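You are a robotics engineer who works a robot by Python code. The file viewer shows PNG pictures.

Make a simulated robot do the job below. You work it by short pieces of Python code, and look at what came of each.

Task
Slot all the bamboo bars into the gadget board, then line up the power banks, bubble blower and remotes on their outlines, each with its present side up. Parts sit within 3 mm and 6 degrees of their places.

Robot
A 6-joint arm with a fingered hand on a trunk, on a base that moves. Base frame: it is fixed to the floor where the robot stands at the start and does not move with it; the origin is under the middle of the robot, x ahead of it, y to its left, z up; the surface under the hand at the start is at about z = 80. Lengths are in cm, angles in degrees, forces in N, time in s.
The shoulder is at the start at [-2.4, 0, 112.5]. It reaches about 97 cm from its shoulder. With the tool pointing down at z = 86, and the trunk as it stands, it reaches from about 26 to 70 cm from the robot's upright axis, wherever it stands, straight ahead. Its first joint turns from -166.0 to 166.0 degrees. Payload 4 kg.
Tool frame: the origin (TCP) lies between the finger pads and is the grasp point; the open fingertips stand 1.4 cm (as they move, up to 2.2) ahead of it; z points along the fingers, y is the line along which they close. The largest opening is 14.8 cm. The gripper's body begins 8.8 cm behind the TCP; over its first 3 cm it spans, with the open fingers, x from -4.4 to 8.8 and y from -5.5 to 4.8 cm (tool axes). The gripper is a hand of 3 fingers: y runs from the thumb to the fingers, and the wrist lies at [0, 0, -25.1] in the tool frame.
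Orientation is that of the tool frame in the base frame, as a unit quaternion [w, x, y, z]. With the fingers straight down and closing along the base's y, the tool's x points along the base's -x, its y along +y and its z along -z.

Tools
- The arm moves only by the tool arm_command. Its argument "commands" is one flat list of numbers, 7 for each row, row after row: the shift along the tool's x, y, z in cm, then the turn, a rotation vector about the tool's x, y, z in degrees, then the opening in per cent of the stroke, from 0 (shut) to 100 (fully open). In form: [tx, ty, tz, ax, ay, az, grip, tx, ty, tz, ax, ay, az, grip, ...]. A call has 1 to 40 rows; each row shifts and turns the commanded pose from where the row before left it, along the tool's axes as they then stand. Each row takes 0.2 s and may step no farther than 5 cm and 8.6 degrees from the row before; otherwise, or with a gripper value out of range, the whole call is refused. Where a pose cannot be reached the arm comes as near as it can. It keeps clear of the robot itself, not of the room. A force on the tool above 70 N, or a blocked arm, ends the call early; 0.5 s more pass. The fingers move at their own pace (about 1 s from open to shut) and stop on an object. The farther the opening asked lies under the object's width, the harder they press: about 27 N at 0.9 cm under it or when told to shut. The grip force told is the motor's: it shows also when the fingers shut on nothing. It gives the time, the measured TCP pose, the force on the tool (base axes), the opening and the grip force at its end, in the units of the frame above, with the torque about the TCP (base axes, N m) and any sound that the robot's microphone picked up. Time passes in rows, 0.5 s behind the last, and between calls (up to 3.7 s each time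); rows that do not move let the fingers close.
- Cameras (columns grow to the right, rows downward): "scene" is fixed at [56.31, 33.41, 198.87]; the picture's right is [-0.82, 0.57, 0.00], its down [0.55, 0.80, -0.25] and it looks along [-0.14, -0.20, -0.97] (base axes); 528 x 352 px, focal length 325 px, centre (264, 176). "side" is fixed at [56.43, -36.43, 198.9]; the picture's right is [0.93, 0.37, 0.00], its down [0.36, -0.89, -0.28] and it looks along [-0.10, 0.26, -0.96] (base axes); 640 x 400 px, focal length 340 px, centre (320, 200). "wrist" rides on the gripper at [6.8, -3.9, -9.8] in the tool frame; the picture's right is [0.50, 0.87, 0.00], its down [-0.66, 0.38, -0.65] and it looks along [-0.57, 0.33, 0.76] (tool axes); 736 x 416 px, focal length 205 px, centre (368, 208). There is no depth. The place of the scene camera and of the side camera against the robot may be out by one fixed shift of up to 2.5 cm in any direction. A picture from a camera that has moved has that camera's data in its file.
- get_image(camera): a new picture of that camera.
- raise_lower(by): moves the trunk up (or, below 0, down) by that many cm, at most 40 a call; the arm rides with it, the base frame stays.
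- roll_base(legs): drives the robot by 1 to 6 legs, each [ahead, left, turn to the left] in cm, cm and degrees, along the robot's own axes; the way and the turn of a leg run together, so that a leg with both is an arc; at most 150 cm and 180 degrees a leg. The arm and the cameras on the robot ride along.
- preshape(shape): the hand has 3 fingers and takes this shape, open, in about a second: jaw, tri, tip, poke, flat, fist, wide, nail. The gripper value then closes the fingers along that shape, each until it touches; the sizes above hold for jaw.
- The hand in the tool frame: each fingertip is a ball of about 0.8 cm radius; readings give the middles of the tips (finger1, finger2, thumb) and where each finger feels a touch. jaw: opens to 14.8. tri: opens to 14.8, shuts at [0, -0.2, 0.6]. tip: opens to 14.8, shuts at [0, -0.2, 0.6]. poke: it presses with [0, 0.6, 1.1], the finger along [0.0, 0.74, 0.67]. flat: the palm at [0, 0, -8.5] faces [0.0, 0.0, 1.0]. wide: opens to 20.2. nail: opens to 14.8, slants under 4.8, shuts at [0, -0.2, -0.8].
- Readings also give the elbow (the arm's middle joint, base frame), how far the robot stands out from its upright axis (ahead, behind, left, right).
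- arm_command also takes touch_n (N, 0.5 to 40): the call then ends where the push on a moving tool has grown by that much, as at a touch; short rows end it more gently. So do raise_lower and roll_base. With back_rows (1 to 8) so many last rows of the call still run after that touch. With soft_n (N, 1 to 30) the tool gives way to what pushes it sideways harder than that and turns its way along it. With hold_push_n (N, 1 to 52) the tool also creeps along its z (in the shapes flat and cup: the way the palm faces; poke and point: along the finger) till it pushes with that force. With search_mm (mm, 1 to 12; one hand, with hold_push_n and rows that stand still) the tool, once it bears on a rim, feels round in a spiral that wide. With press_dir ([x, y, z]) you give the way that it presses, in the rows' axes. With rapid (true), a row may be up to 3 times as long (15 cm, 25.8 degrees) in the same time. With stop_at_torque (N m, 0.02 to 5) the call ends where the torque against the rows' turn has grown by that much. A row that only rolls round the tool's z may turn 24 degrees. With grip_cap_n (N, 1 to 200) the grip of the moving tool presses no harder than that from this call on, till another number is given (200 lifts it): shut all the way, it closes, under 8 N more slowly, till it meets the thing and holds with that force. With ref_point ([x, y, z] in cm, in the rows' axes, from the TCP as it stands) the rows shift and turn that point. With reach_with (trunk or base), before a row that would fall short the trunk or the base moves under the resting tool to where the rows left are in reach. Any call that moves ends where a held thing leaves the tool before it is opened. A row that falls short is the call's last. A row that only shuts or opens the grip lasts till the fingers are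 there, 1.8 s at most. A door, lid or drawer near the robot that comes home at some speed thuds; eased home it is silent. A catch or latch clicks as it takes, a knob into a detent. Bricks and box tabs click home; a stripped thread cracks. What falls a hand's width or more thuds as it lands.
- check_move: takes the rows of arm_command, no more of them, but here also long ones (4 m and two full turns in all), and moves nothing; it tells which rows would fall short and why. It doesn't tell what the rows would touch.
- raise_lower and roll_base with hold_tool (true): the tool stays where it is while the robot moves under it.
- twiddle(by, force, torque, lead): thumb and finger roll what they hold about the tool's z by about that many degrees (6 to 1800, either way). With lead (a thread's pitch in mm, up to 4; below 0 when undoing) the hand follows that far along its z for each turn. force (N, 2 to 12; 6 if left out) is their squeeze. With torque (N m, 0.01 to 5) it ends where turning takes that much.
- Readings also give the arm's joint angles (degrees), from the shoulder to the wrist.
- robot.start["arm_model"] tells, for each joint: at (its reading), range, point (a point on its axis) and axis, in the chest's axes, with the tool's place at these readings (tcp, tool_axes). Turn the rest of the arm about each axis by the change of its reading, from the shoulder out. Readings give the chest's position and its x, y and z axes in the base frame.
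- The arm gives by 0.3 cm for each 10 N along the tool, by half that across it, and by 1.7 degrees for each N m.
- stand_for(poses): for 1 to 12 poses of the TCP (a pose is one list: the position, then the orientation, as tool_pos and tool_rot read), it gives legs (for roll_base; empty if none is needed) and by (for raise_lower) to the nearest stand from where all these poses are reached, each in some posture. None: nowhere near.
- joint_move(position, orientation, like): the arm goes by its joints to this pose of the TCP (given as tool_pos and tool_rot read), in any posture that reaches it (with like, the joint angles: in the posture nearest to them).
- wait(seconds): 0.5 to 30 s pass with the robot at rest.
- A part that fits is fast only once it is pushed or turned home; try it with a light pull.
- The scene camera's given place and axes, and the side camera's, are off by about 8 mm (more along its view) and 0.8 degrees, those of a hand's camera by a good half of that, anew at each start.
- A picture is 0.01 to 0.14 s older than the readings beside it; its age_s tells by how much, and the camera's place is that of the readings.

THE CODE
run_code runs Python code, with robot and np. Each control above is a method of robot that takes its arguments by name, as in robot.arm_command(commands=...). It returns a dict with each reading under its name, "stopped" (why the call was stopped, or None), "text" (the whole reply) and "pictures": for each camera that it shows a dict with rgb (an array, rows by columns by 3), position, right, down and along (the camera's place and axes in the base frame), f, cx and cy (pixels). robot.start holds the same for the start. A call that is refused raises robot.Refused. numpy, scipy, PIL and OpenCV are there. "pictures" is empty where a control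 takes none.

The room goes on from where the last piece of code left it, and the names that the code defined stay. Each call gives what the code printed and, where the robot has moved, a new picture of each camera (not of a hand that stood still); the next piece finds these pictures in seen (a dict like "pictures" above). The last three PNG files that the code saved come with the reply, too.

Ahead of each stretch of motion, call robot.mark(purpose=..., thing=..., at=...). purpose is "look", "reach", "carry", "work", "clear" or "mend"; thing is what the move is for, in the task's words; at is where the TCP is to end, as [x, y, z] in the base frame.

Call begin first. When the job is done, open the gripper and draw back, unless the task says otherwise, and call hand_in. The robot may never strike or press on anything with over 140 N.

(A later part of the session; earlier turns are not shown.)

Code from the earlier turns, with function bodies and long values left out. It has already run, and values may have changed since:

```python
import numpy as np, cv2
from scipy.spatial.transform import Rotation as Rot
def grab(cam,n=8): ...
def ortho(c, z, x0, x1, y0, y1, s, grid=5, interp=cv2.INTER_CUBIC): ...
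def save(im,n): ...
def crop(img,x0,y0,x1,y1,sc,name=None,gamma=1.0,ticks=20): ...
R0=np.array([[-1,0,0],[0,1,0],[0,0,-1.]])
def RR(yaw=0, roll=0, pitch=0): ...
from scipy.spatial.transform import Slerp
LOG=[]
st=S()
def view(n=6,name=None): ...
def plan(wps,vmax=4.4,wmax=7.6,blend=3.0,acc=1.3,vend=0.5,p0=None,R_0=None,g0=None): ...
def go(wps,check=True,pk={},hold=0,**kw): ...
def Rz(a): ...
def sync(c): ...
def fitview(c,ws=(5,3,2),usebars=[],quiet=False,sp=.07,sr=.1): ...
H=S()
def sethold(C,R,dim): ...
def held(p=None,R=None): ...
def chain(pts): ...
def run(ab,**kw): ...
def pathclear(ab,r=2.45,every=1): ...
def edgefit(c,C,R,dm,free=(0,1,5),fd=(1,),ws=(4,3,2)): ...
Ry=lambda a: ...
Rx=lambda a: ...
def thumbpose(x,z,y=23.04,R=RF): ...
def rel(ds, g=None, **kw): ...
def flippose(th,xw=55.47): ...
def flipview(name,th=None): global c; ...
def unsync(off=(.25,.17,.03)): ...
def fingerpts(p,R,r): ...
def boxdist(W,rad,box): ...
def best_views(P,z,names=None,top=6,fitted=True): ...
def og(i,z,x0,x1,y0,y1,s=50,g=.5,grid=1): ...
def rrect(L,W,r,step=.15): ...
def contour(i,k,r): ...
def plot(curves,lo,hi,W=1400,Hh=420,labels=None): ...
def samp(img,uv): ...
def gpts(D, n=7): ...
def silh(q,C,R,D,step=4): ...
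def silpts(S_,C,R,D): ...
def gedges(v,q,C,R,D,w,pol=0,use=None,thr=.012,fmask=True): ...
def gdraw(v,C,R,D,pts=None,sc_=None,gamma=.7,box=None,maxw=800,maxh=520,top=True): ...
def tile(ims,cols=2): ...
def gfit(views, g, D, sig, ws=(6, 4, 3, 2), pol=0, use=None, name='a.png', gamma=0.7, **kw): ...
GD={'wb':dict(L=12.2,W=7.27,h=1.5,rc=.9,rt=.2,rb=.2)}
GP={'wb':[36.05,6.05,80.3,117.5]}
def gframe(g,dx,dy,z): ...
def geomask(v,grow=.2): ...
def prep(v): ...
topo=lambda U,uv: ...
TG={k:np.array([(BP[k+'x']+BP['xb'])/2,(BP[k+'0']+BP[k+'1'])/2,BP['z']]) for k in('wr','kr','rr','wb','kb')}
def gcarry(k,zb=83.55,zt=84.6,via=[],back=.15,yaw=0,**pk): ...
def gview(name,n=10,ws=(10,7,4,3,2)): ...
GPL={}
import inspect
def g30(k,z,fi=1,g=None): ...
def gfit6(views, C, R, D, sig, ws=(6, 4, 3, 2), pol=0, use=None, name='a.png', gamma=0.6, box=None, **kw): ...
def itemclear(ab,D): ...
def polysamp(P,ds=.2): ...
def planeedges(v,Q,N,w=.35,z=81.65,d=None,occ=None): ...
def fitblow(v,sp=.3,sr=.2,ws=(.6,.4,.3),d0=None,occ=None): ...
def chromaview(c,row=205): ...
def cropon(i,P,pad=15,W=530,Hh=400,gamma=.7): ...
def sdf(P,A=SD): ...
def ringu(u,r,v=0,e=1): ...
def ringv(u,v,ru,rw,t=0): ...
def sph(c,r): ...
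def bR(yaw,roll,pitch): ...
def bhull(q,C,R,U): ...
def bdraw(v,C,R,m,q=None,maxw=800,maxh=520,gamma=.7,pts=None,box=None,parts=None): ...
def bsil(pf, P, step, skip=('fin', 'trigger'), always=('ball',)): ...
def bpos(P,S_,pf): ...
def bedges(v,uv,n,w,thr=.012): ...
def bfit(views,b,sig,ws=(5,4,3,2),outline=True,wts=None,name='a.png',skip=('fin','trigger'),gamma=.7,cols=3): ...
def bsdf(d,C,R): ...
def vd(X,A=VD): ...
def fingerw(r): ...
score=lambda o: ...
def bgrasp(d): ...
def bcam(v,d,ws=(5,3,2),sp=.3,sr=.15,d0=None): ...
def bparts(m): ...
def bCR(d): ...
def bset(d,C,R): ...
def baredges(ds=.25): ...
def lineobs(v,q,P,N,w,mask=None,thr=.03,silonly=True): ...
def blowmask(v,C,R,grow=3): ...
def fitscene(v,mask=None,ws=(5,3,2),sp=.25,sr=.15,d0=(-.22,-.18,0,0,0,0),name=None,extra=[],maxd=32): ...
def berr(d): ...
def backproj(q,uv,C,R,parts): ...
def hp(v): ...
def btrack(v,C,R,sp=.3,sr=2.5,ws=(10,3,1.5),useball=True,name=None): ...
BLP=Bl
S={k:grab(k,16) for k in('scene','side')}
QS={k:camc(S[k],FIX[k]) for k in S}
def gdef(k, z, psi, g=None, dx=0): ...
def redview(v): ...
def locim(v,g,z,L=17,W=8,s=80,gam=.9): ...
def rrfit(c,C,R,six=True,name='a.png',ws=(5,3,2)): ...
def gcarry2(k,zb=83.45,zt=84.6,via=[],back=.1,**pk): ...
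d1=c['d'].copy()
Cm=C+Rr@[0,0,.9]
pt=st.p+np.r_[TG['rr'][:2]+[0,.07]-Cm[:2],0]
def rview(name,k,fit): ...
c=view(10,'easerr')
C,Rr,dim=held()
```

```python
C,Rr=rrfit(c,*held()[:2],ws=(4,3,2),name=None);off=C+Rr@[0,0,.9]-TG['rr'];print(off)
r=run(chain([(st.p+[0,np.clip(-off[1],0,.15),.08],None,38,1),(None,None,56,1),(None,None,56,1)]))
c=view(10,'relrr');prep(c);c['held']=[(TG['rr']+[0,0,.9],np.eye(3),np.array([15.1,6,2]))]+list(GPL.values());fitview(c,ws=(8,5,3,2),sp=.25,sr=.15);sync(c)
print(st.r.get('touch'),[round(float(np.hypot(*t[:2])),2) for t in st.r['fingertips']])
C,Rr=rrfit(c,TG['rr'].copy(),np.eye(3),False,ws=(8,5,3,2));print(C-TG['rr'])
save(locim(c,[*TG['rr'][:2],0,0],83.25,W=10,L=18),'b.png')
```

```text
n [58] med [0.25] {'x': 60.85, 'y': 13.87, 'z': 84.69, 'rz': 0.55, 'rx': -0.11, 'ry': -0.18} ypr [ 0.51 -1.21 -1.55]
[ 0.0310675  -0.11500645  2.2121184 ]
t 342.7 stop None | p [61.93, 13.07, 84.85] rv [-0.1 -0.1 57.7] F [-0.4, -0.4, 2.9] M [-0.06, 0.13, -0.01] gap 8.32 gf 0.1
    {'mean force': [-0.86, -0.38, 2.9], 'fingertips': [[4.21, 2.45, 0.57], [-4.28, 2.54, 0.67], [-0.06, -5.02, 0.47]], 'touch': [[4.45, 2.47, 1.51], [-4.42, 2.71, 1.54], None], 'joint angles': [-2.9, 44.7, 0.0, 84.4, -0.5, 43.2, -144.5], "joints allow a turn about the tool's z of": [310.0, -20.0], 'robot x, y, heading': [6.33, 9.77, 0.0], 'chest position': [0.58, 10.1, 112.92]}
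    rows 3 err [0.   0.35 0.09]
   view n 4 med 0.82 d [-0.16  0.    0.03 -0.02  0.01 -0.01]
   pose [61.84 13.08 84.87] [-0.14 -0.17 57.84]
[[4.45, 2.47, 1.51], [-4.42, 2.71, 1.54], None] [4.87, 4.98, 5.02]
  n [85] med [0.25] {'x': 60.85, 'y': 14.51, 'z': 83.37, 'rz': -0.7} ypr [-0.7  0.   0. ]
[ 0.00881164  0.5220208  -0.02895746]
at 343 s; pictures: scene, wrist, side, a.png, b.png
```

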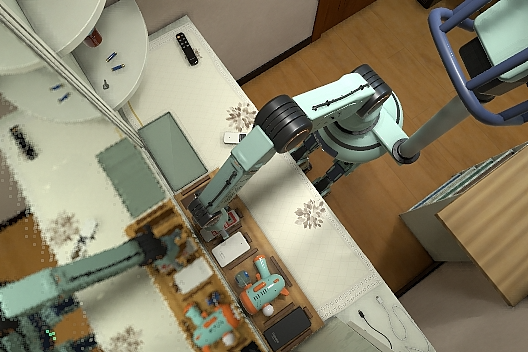

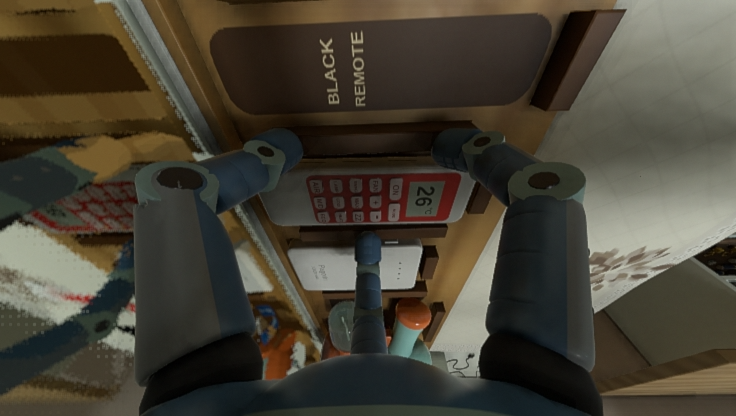

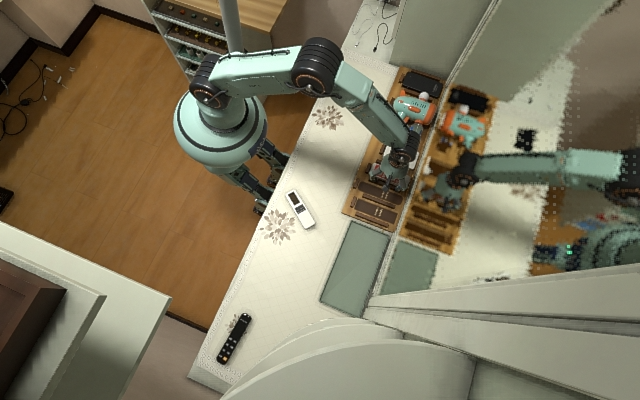

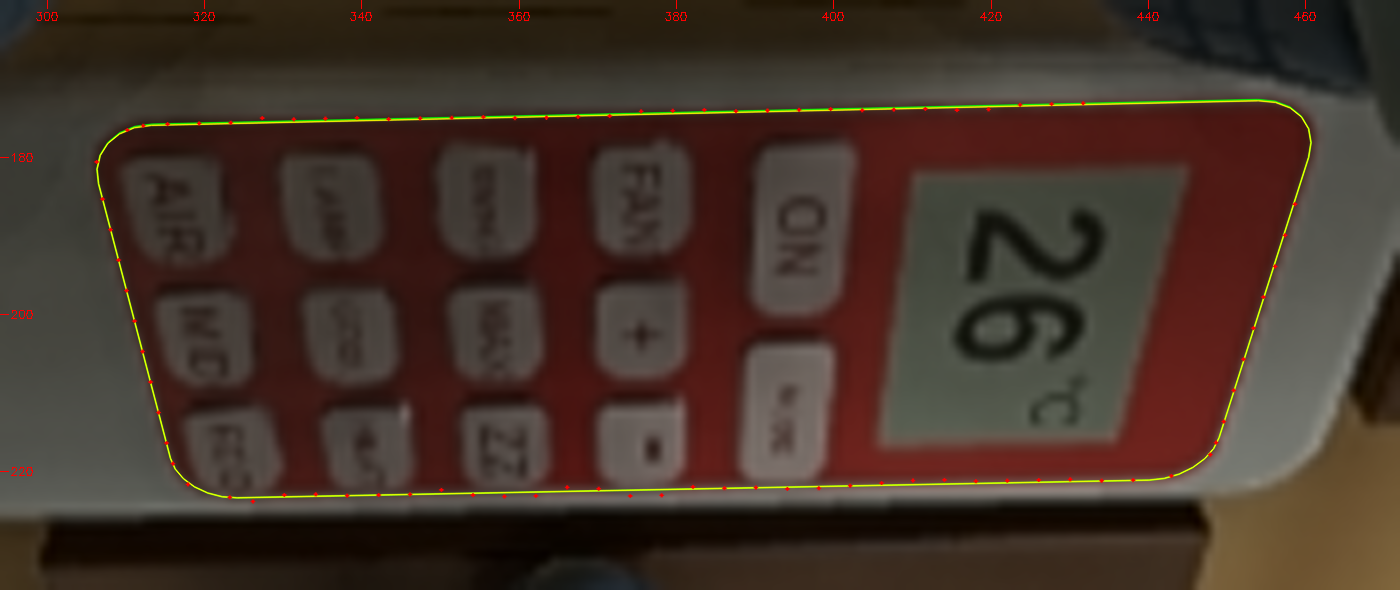

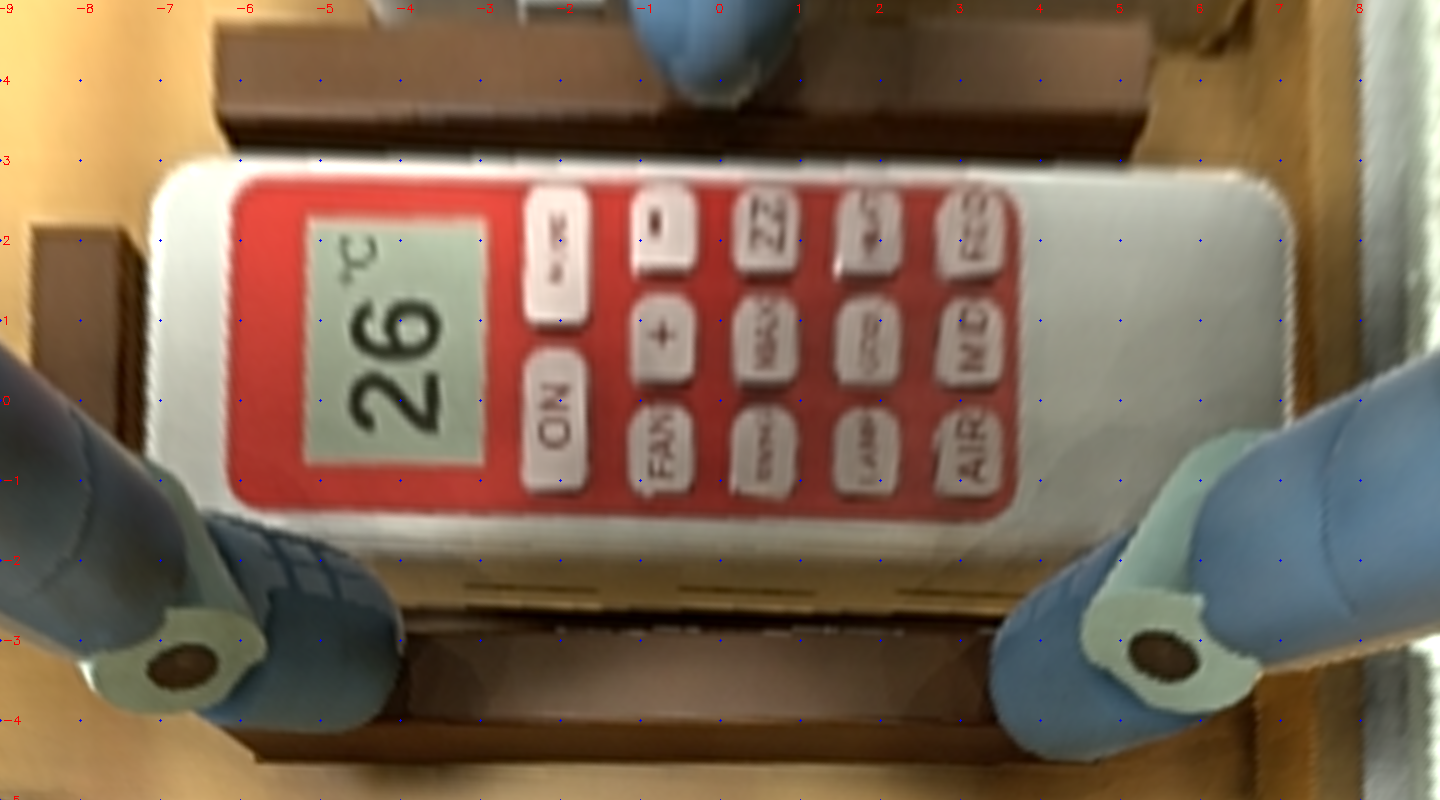

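```python
def refit(c,held_,cands=((0,0),(0,-.3),(0,.3),(-.3,0),(.3,0))):
    best=None;c['held']=held_+list(GPL.values());p0=np.array(c.setdefault('pos0',np.array(c['position'])))
    for dx,dy in cands:
        c['position']=p0+[dx-.15,dy-.18,0]
        import io,contextlib;f=io.StringIO()
        with contextlib.redirect_stdout(f): fitview(c,ws=(8,5,3,2),sp=.25,sr=.15)
        t=f.getvalue().split();n=int(t[2]);d=c['d']+[dx-.15,dy-.18,0,0,0,0]
        if best is None or n>best[0]: best=(n,t[4],d)
    c['position']=p0;c['d']=best[2];print('   refit n',best[0],'med',best[1],best[2].round(2));sync(c)
refit(c,[(TG['rr']+[0,0,.9],np.eye(3),np.array([15.1,6,2]))])
C,Rr=rrfit(c,TG['rr'].copy(),np.eye(3),False,ws=(8,5,3,2),name=None);print(C-TG['rr'])
fitscene(c,blowmask(c,*bCR(BLP),grow=4),ws=(2,1.5),maxd=30,sp=.15,sr=.1,d0=c['d'].copy(),name='b.png',extra=c['held'][:1])
C,Rr=rrfit(c,TG['rr'].copy(),np.eye(3),False,ws=(8,5,3,2),name=None);print(C-TG['rr'])
save(locim(c,[*TG['rr'][:2],0,0],82.95,W=10,L=18),'a.png')
```

```text
   refit n 43 med 0.04 [-0.24 -0.77 -0.05 -0.01  0.    0.01]
   pose [61.76 12.3  84.79] [-0.14 -0.18 57.87]
  n [85] med [0.23] {'x': 60.77, 'y': 13.74, 'z': 83.29, 'rz': -0.65} ypr [-0.65  0.    0.  ]
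[-0.06893278 -0.24816129 -0.11115146]
   scene n [116, 16, 0] med 0.25 d [-0.19 -0.85 -0.02  0.16 -0.05  0.11]
  n [85] med [0.2] {'x': 60.81, 'y': 13.66, 'z': 83.33, 'rz': -0.51} ypr [-0.51  0.    0.  ]
[-0.02504785 -0.32378765 -0.06825273]
at 343 s; pictures: b.png, a.png
```

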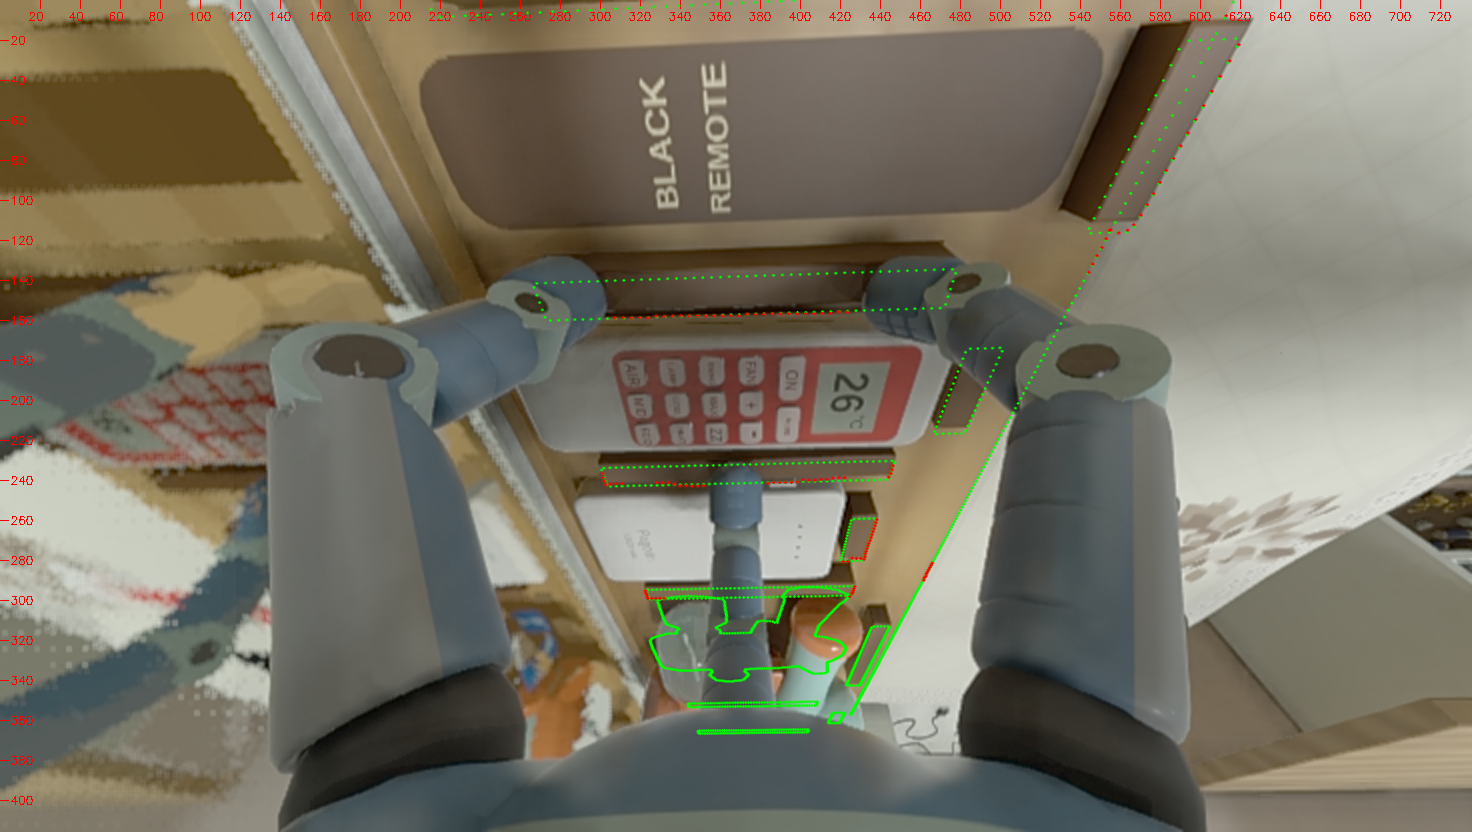

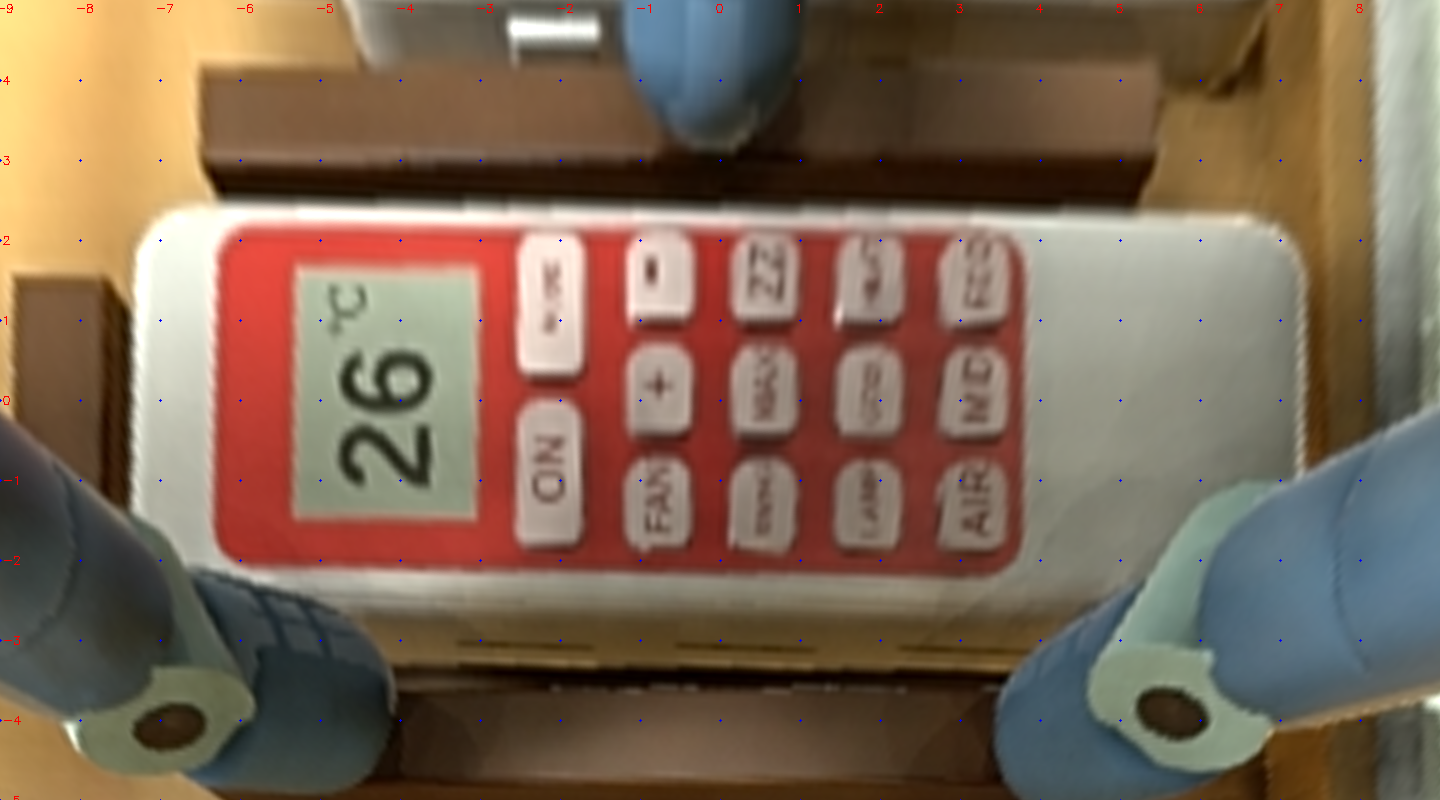

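```python
src=inspect.getsource(fitview).replace("def fitview(c,ws=(5,3,2),usebars=[],quiet=False,sp=.07,sr=.1):","def fitview2(c,ws=(5,3,2),usebars=[],quiet=False,sp=.07,sr=.1,d0=np.zeros(6)):").replace("c['d']=np.zeros(6)","c['d']=np.array(d0,float)").replace("d/np.array([sp]*3+[sr]*3)","(d-d0)/np.array([sp]*3+[sr]*3)").replace("    if not quiet","    c['n']=len(e);c['med']=np.median(np.abs(e)) if len(e) else 9\n    if not quiet")
exec(src)
def refit(c,held_,cands=((0,0),(0,-.25),(0,.25),(-.25,0),(.25,0))):
    best=None;c['held']=held_+list(GPL.values())
    for dx,dy in cands:
        fitview2(c,ws=(6,4,3,2),sp=.25,sr=.15,quiet=True,d0=np.array([dx-.17,dy-.2,-.03,0,0,0]));print('     ',c['n'],round(float(c['med']),2),c['d'].round(2))
        if best is None or c['n']>best[0]: best=(c['n'],c['med'],c['d'].copy())
    c['d']=best[2];sync(c)
refit(c,[(TG['rr']+[0,0,.9],np.eye(3),np.array([15.1,6,2]))]);d1=c['d'].copy()
C,Rr=rrfit(c,TG['rr'].copy(),np.eye(3),False,ws=(8,5,3,2),name=None);print(C-TG['rr'])
fitscene(c,blowmask(c,*bCR(BLP),grow=4),ws=(2,1.5),maxd=30,sp=.15,sr=.1,d0=d1,name='b.png',extra=c['held'][:1])
C,Rr=rrfit(c,TG['rr'].copy(),np.eye(3),False,ws=(8,5,3,2),name=None);print(C-TG['rr'])
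```

```text
      5 0.32 [-0.16 -0.15 -0.01 -0.01 -0.   -0.  ]
      43 0.04 [-0.16 -0.53 -0.05 -0.01 -0.    0.01]
      4 0.98 [-0.16  0.05  0.05 -0.02  0.   -0.  ]
      43 0.04 [-0.17 -0.53 -0.05 -0.02 -0.01  0.01]
      43 0.04 [-0.16 -0.53 -0.05 -0.02  0.01  0.01]
   pose [61.83 12.54 84.79] [-0.14 -0.18 57.87]
  n [85] med [0.24] {'x': 60.84, 'y': 13.98, 'z': 83.29, 'rz': -0.67} ypr [-0.67  0.    0.  ]
[ 0.00623919 -0.00815706 -0.111433  ]
   scene n [128, 17, 3] med 0.22 d [-0.22 -0.57 -0.08  0.15 -0.01  0.05]
  n [85] med [0.23] {'x': 60.78, 'y': 13.94, 'z': 83.28, 'rz': -0.62} ypr [-0.62  0.    0.  ]
[-0.05527702 -0.04390969 -0.12240706]
at 343 s; pictures: b.png
```

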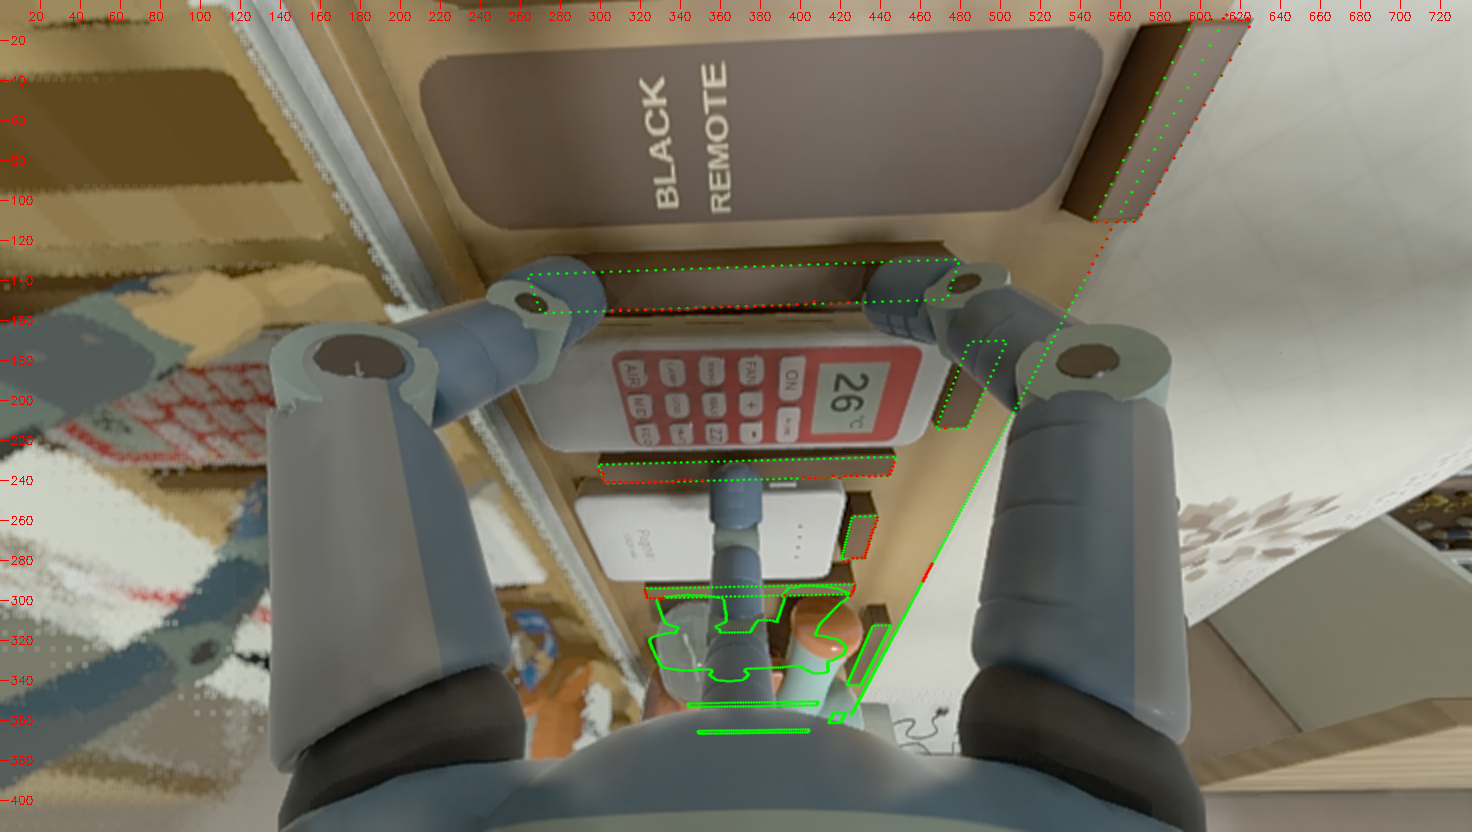

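```python
GP['rr']=[62.02,13.96,81.65,-.65];GPL['rr']=(np.array([62.02,13.96,82.5]),np.eye(3),np.array([14.7,5.2,1.8]))
GP['wr']=[37,-8.9,80.2,-37]
p,R,r_=gdef('wr',85.4,60);print(p,r_)
wps=[(st.p+[0,0,2.6],None,56),([47,0,88],RR(38),56),(p+[0,0,1.8],R,56),(p,R,56)]
pk=dict(blend=2,vmax=4.2)
ab=plan(wps,**pk);print(len(ab),pathclear(ab))
robot.mark(purpose='reach',thing='white remote',at=[round(p[0],1),round(p[1],1),82.2])
go(wps,pk=pk,hold=1)
c=view(12,'overwr');prep(c);refit(c,[]);cwr=c
save(crop(c['rgb'],0,0,736,416,2,gamma=.9),'b.png')
save(np.vstack([locim(c,GP['wr'],82.1,W=7,gam=1.5),locim(LOG[1],GP['wr'],82.1,W=7,gam=1.5)]),'a.png')
```

```text
[36.43830598 -9.64539314 85.4       ] 3.733333333333334
13 {'mirror': (2.4, 'hand', 0)}
t 346.2 stop None | p [36.58, -9.09, 85.12] rv [ 0.2  0.1 22.8] F [0.4, -0.3, -0.5] M [-0.03, -0.02, -0.04] gap 8.27 gf 0.0
    {'fingertips': [[4.26, 2.39, 0.55], [-4.33, 2.4, 0.6], [-0.06, -5.02, 0.47]], 'joint angles': [30.3, 26.5, 0.0, 128.4, 12.2, 19.0, -154.5], "joints allow a turn about the tool's z of": [330.0, -20.0], 'robot x, y, heading': [6.33, 9.77, 0.0], 'chest position': [0.62, 10.09, 112.92]}
    rows 14 err [ 0.14  0.56 -0.28] [ 0.2   0.16 -0.16]
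      46 0.09 [-0.09 -0.58  0.06  0.05 -0.07 -0.03]
      46 0.08 [-0.12 -0.62  0.09  0.03 -0.06 -0.  ]
      46 0.09 [-0.05 -0.53  0.03  0.06 -0.08 -0.06]
      46 0.09 [-0.24 -0.61  0.09  0.03 -0.09 -0.05]
      45 0.1 [ 0.07 -0.54  0.03  0.06 -0.06 -0.01]
   pose [36.48 -9.7  85.23] [ 0.19 -0.04 22.9 ]
at 346 s; pictures: scene, wrist, side, b.png, a.png
```

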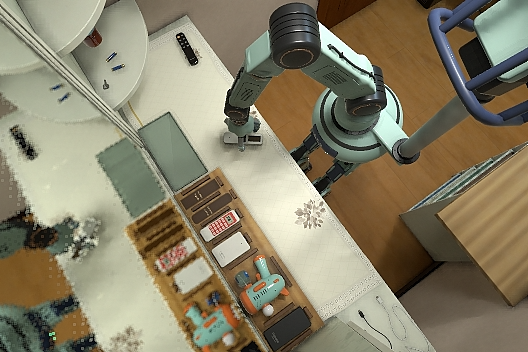

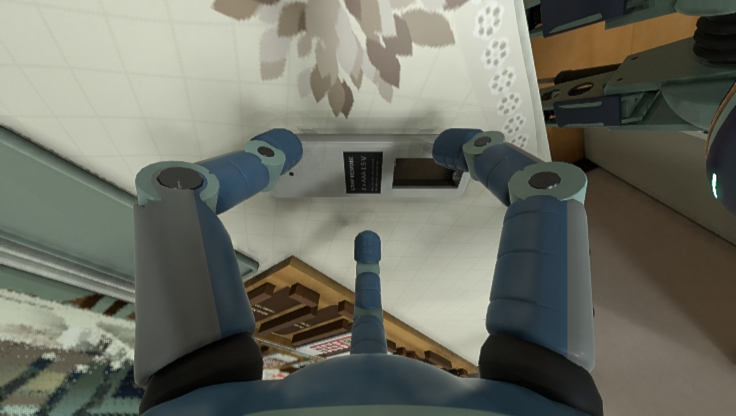

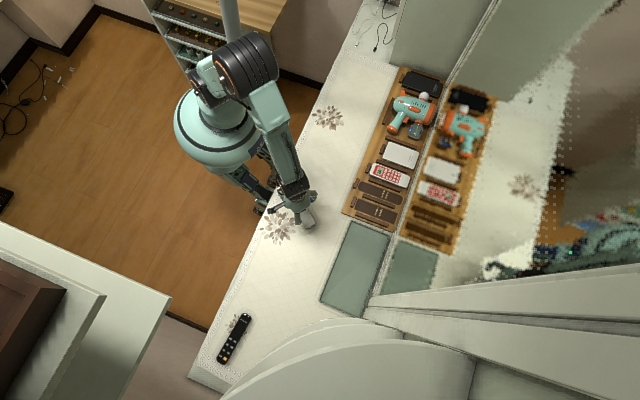

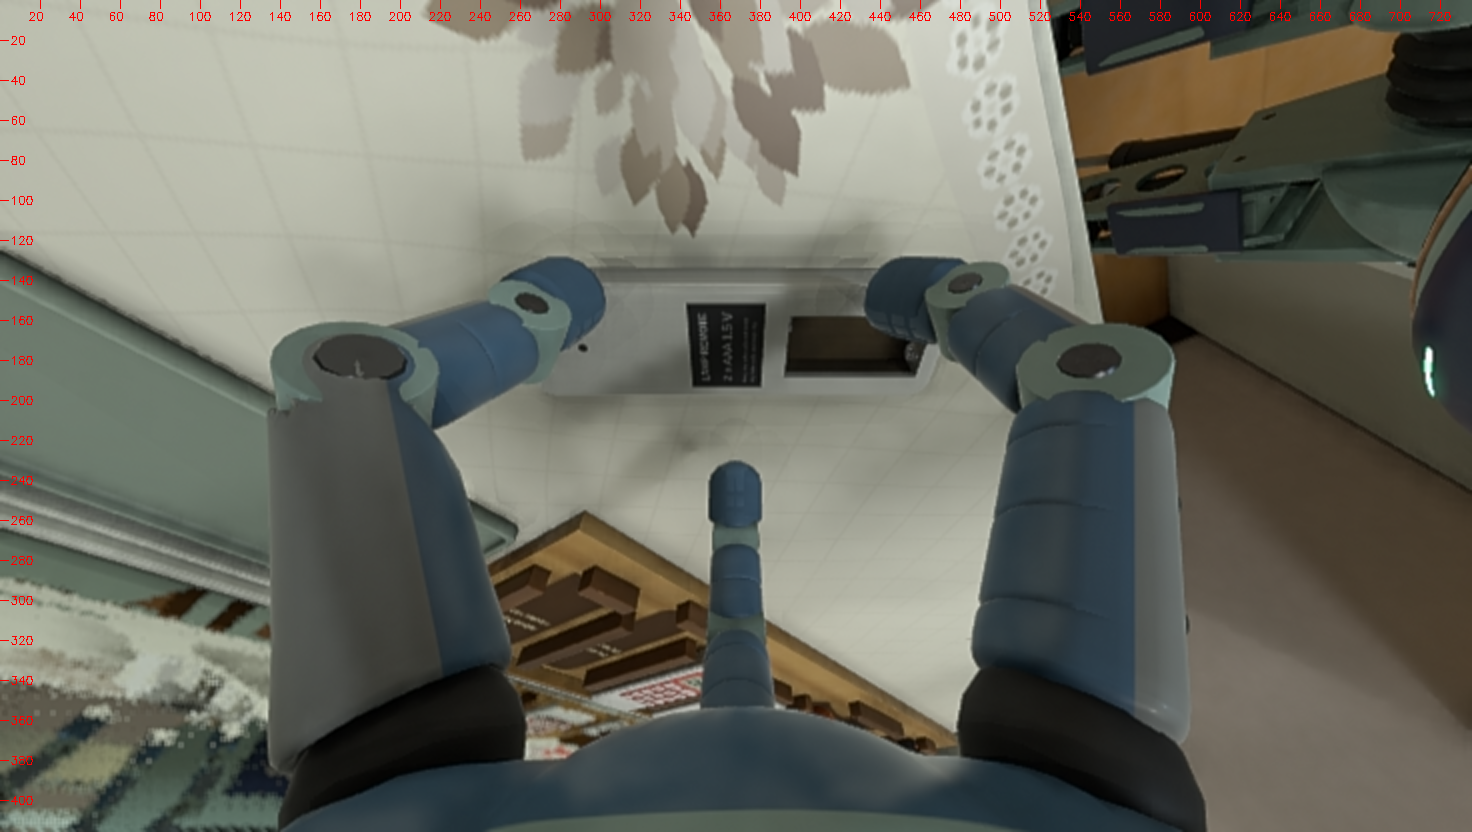

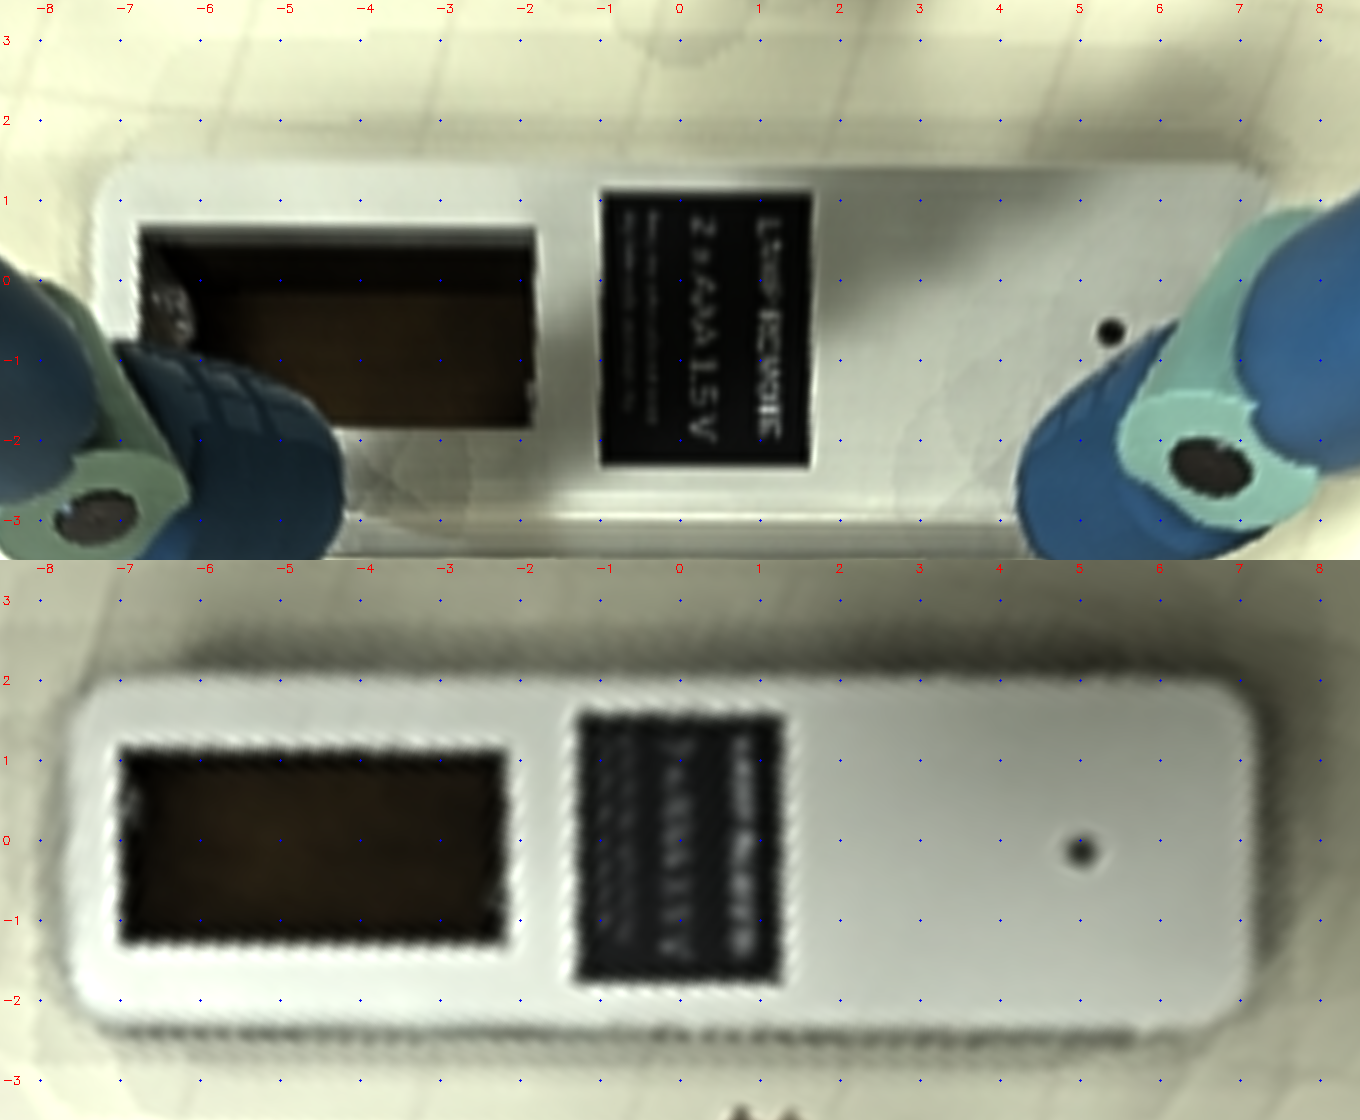

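```python
S2={k:grab(k,16) for k in('scene','side')}
def shift(a,b):
    a=a.mean(2).astype(np.float32);b=b.mean(2).astype(np.float32);w=np.eye(2,3,dtype=np.float32)
    cc,w=cv2.findTransformECC(a,b,w,cv2.MOTION_TRANSLATION,(3,200,1e-6),None,5);return round(cc,3),'dx %.2f dy %.2f'%(-w[1,2]/20,-w[0,2]/20)
for k in S:
    for nm_,box,z in(('remote bays',(50,69,-7,9),82.3),('black bank',(50,69,51,62),82.6),('tray',(50,66,-30,-10),81),('black remote',(28,42,-66,-46),82)):
        qa=dict(QS[k],rgb=S[k]['rgb']);qb=dict(QS[k],rgb=S2[k]['rgb'])
        try: print(k,nm_,shift(ortho(qa,z,*box,20,grid=0),ortho(qb,z,*box,20,grid=0)))
        except Exception as e: print(k,nm_,'fail')
save(np.vstack([ortho(dict(QS['scene'],rgb=s_['scene']['rgb']),82.3,48,73,-10,65,20,grid=5) for s_ in(S,S2)]),'a.png')
```

```text
scene remote bays (0.905, 'dx -0.02 dy 0.36')
scene black bank (0.968, 'dx -0.02 dy 0.41')
scene tray (0.977, 'dx 0.00 dy -0.02')
scene black remote (1.0, 'dx 0.00 dy -0.00')
side remote bays (0.944, 'dx -0.03 dy 0.35')
side black bank (0.627, 'dx -0.19 dy 2.18')
side tray (0.972, 'dx 0.01 dy -0.06')
side black remote (1.0, 'dx 0.00 dy 0.00')
at 346 s; pictures: a.png
```

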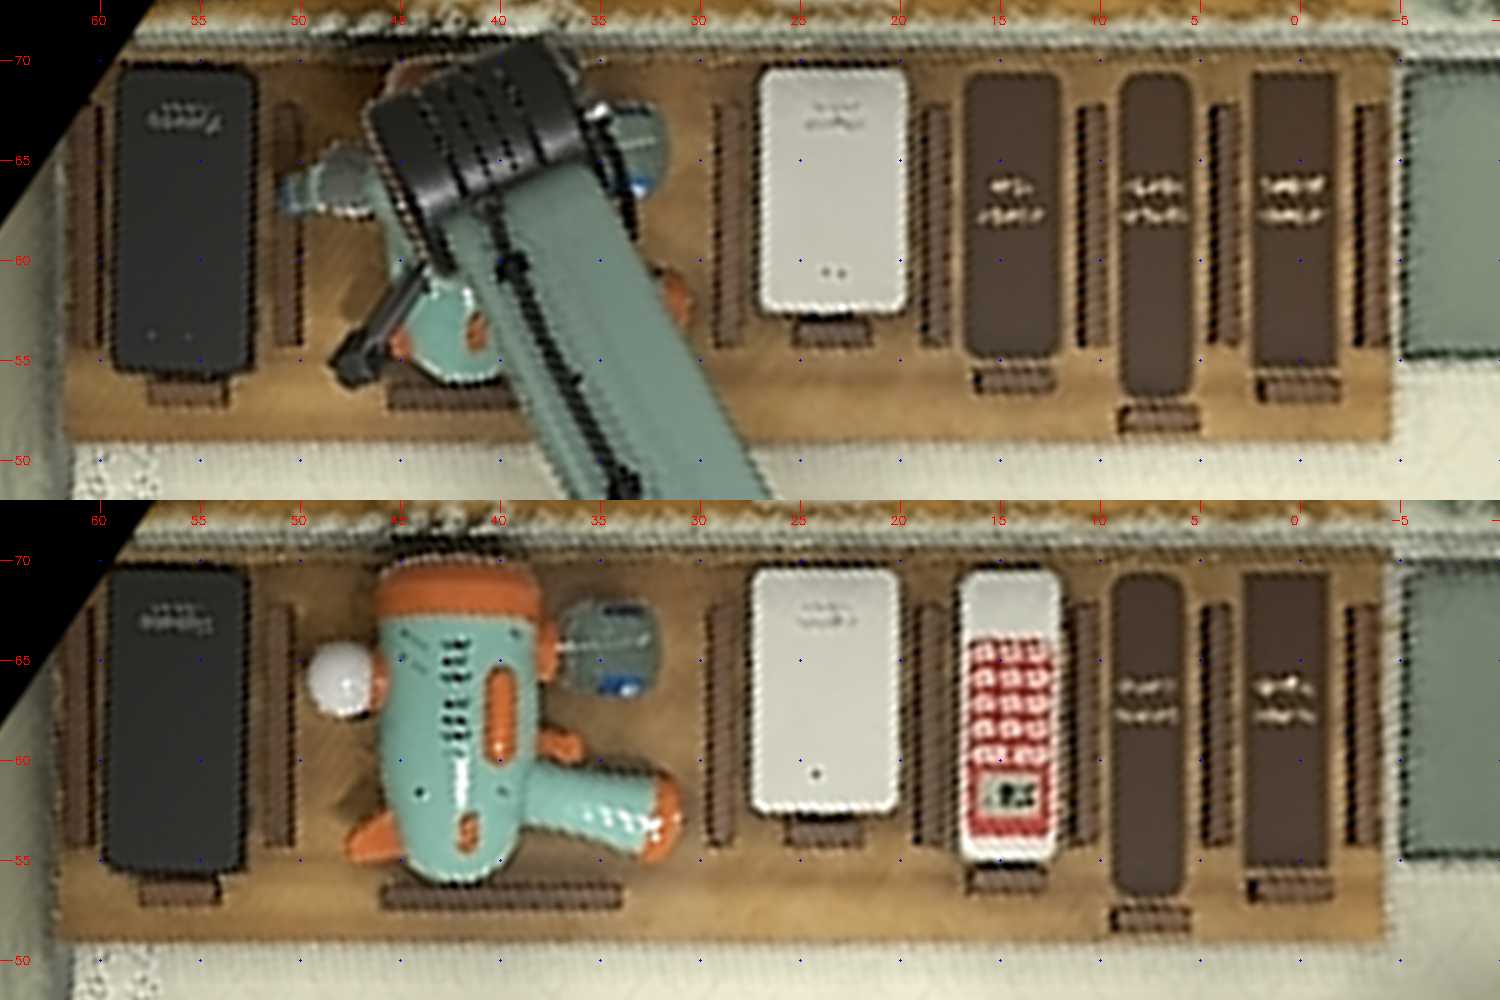

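```python
DB=np.array([-.15,-.56,0,0,0,0.])
def old(i): v=dict(LOG[i]);v['d']=np.array(v['d'])+[0,-.37,0,0,0,0];v.pop('lg',None);return prep(v)
DL=dict(L=2.62,W=3.42,h=.02,rc=.03,rt=.005,rb=.005);DW=dict(L=4.9,W=2.45,h=.02,rc=.03,rt=.005,rb=.005)
vs=[c,old(1),old(87)]
gl=[*gframe(GP['wr'],.2,-.5,0)[:2],82.1,-37];gl,DL=gfit(vs[:2],gl,DL,dict(x=.5,y=.5,z=.4,yaw=3,L=.2,W=.2),ws=(5,3,2,2),pol=1,name='a.png',thr=.03)
gw=[*gframe(gl,-4.62,0,0)[:2],gl[2],gl[3]];gw,DW=gfit(vs[:2],gw,DW,dict(x=.5,y=.5,z=.4,yaw=3,L=.2,W=.2),ws=(4,3,2,2),pol=1,name=None,thr=.03)
print(Rz(gl[3]).T@(np.array(gw[:3])-gl[:3]))
g0=[gl[0],gl[1],0,gl[3]];save(np.vstack([locim(v,g0,gl[2]-.05,W=6,gam=1.3) for v in vs]),'b.png')
```

```text
n [38, 22] med [0.11, 0.45] {'x': 37.06, 'y': -9.37, 'z': 81.61, 'yaw': -37.43, 'L': 2.65, 'W': 3.44}
  n [31, 27] med [0.01, 0.03] {'x': 33.33, 'y': -6.5, 'z': 81.4, 'yaw': -37.44, 'L': 4.84, 'W': 2.38}
[-4.70406559  0.01517932 -0.21254932]
at 346 s; pictures: a.png, b.png
```

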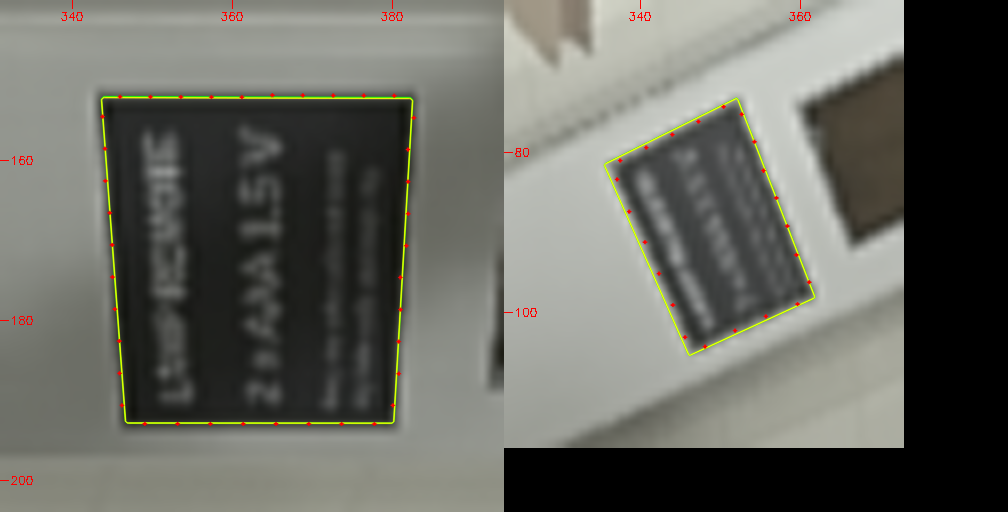

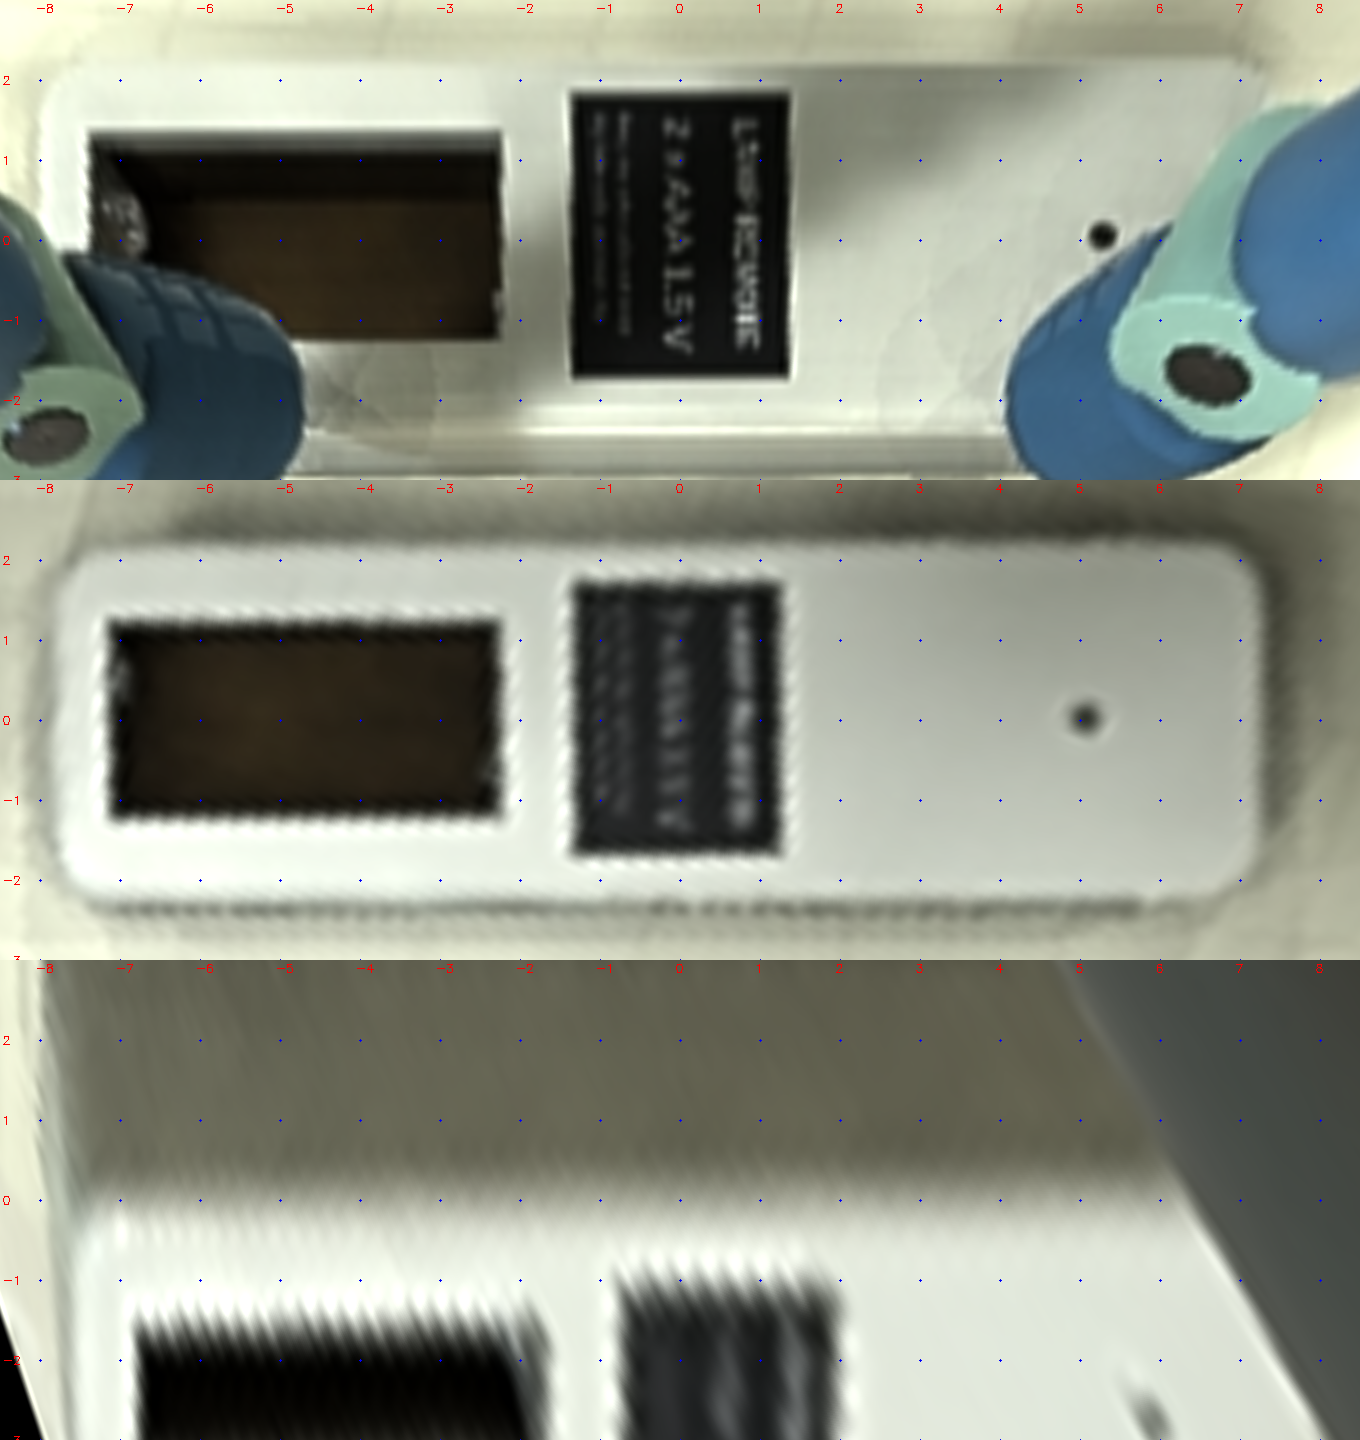

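```python
vs=[c,old(87),old(105),old(106),old(122)]
DL=dict(L=2.6,W=3.35,h=.02,rc=.03,rt=.005,rb=.005)
gl=[*gframe(GP['wr'],.3,-.55,0)[:2],82.15,-37.4];gl,DL=gfit(vs[:2],gl,DL,dict(x=.5,y=.5,z=.4,yaw=3,L=.2,W=.2),ws=(3,3,2,2),pol=1,name='a.png',thr=.03)
gw=[*gframe(gl,-4.62,0,0)[:2],gl[2],gl[3]];gw,DW=gfit(vs[:4],gw,DW,dict(x=.5,y=.5,z=.4,yaw=3,L=.2,W=.2),ws=(3,3,2,2),pol=1,name='c.png',thr=.03)
print(Rz(gl[3]).T@(np.array(gw[:3])-gl[:3]))
g0=[gl[0],gl[1],0,gl[3]];save(np.vstack([locim(v,g0,gl[2]-.05,W=6,gam=1.3) for v in vs[:3]]),'b.png')
```

```text
n [38, 13] med [0.03, 0.25] {'x': 36.81, 'y': -9.69, 'z': 82.27, 'yaw': -37.56, 'L': 2.53, 'W': 3.27}
  n [30, 37, 0, 0] med [0.13, 0.48] {'x': 33.11, 'y': -7.0, 'z': 82.27, 'yaw': -37.78, 'L': 4.84, 'W': 2.2}
[-4.56998546e+00 -1.15577876e-01  2.65308537e-03]
at 346 s; pictures: a.png, c.png, b.png
```

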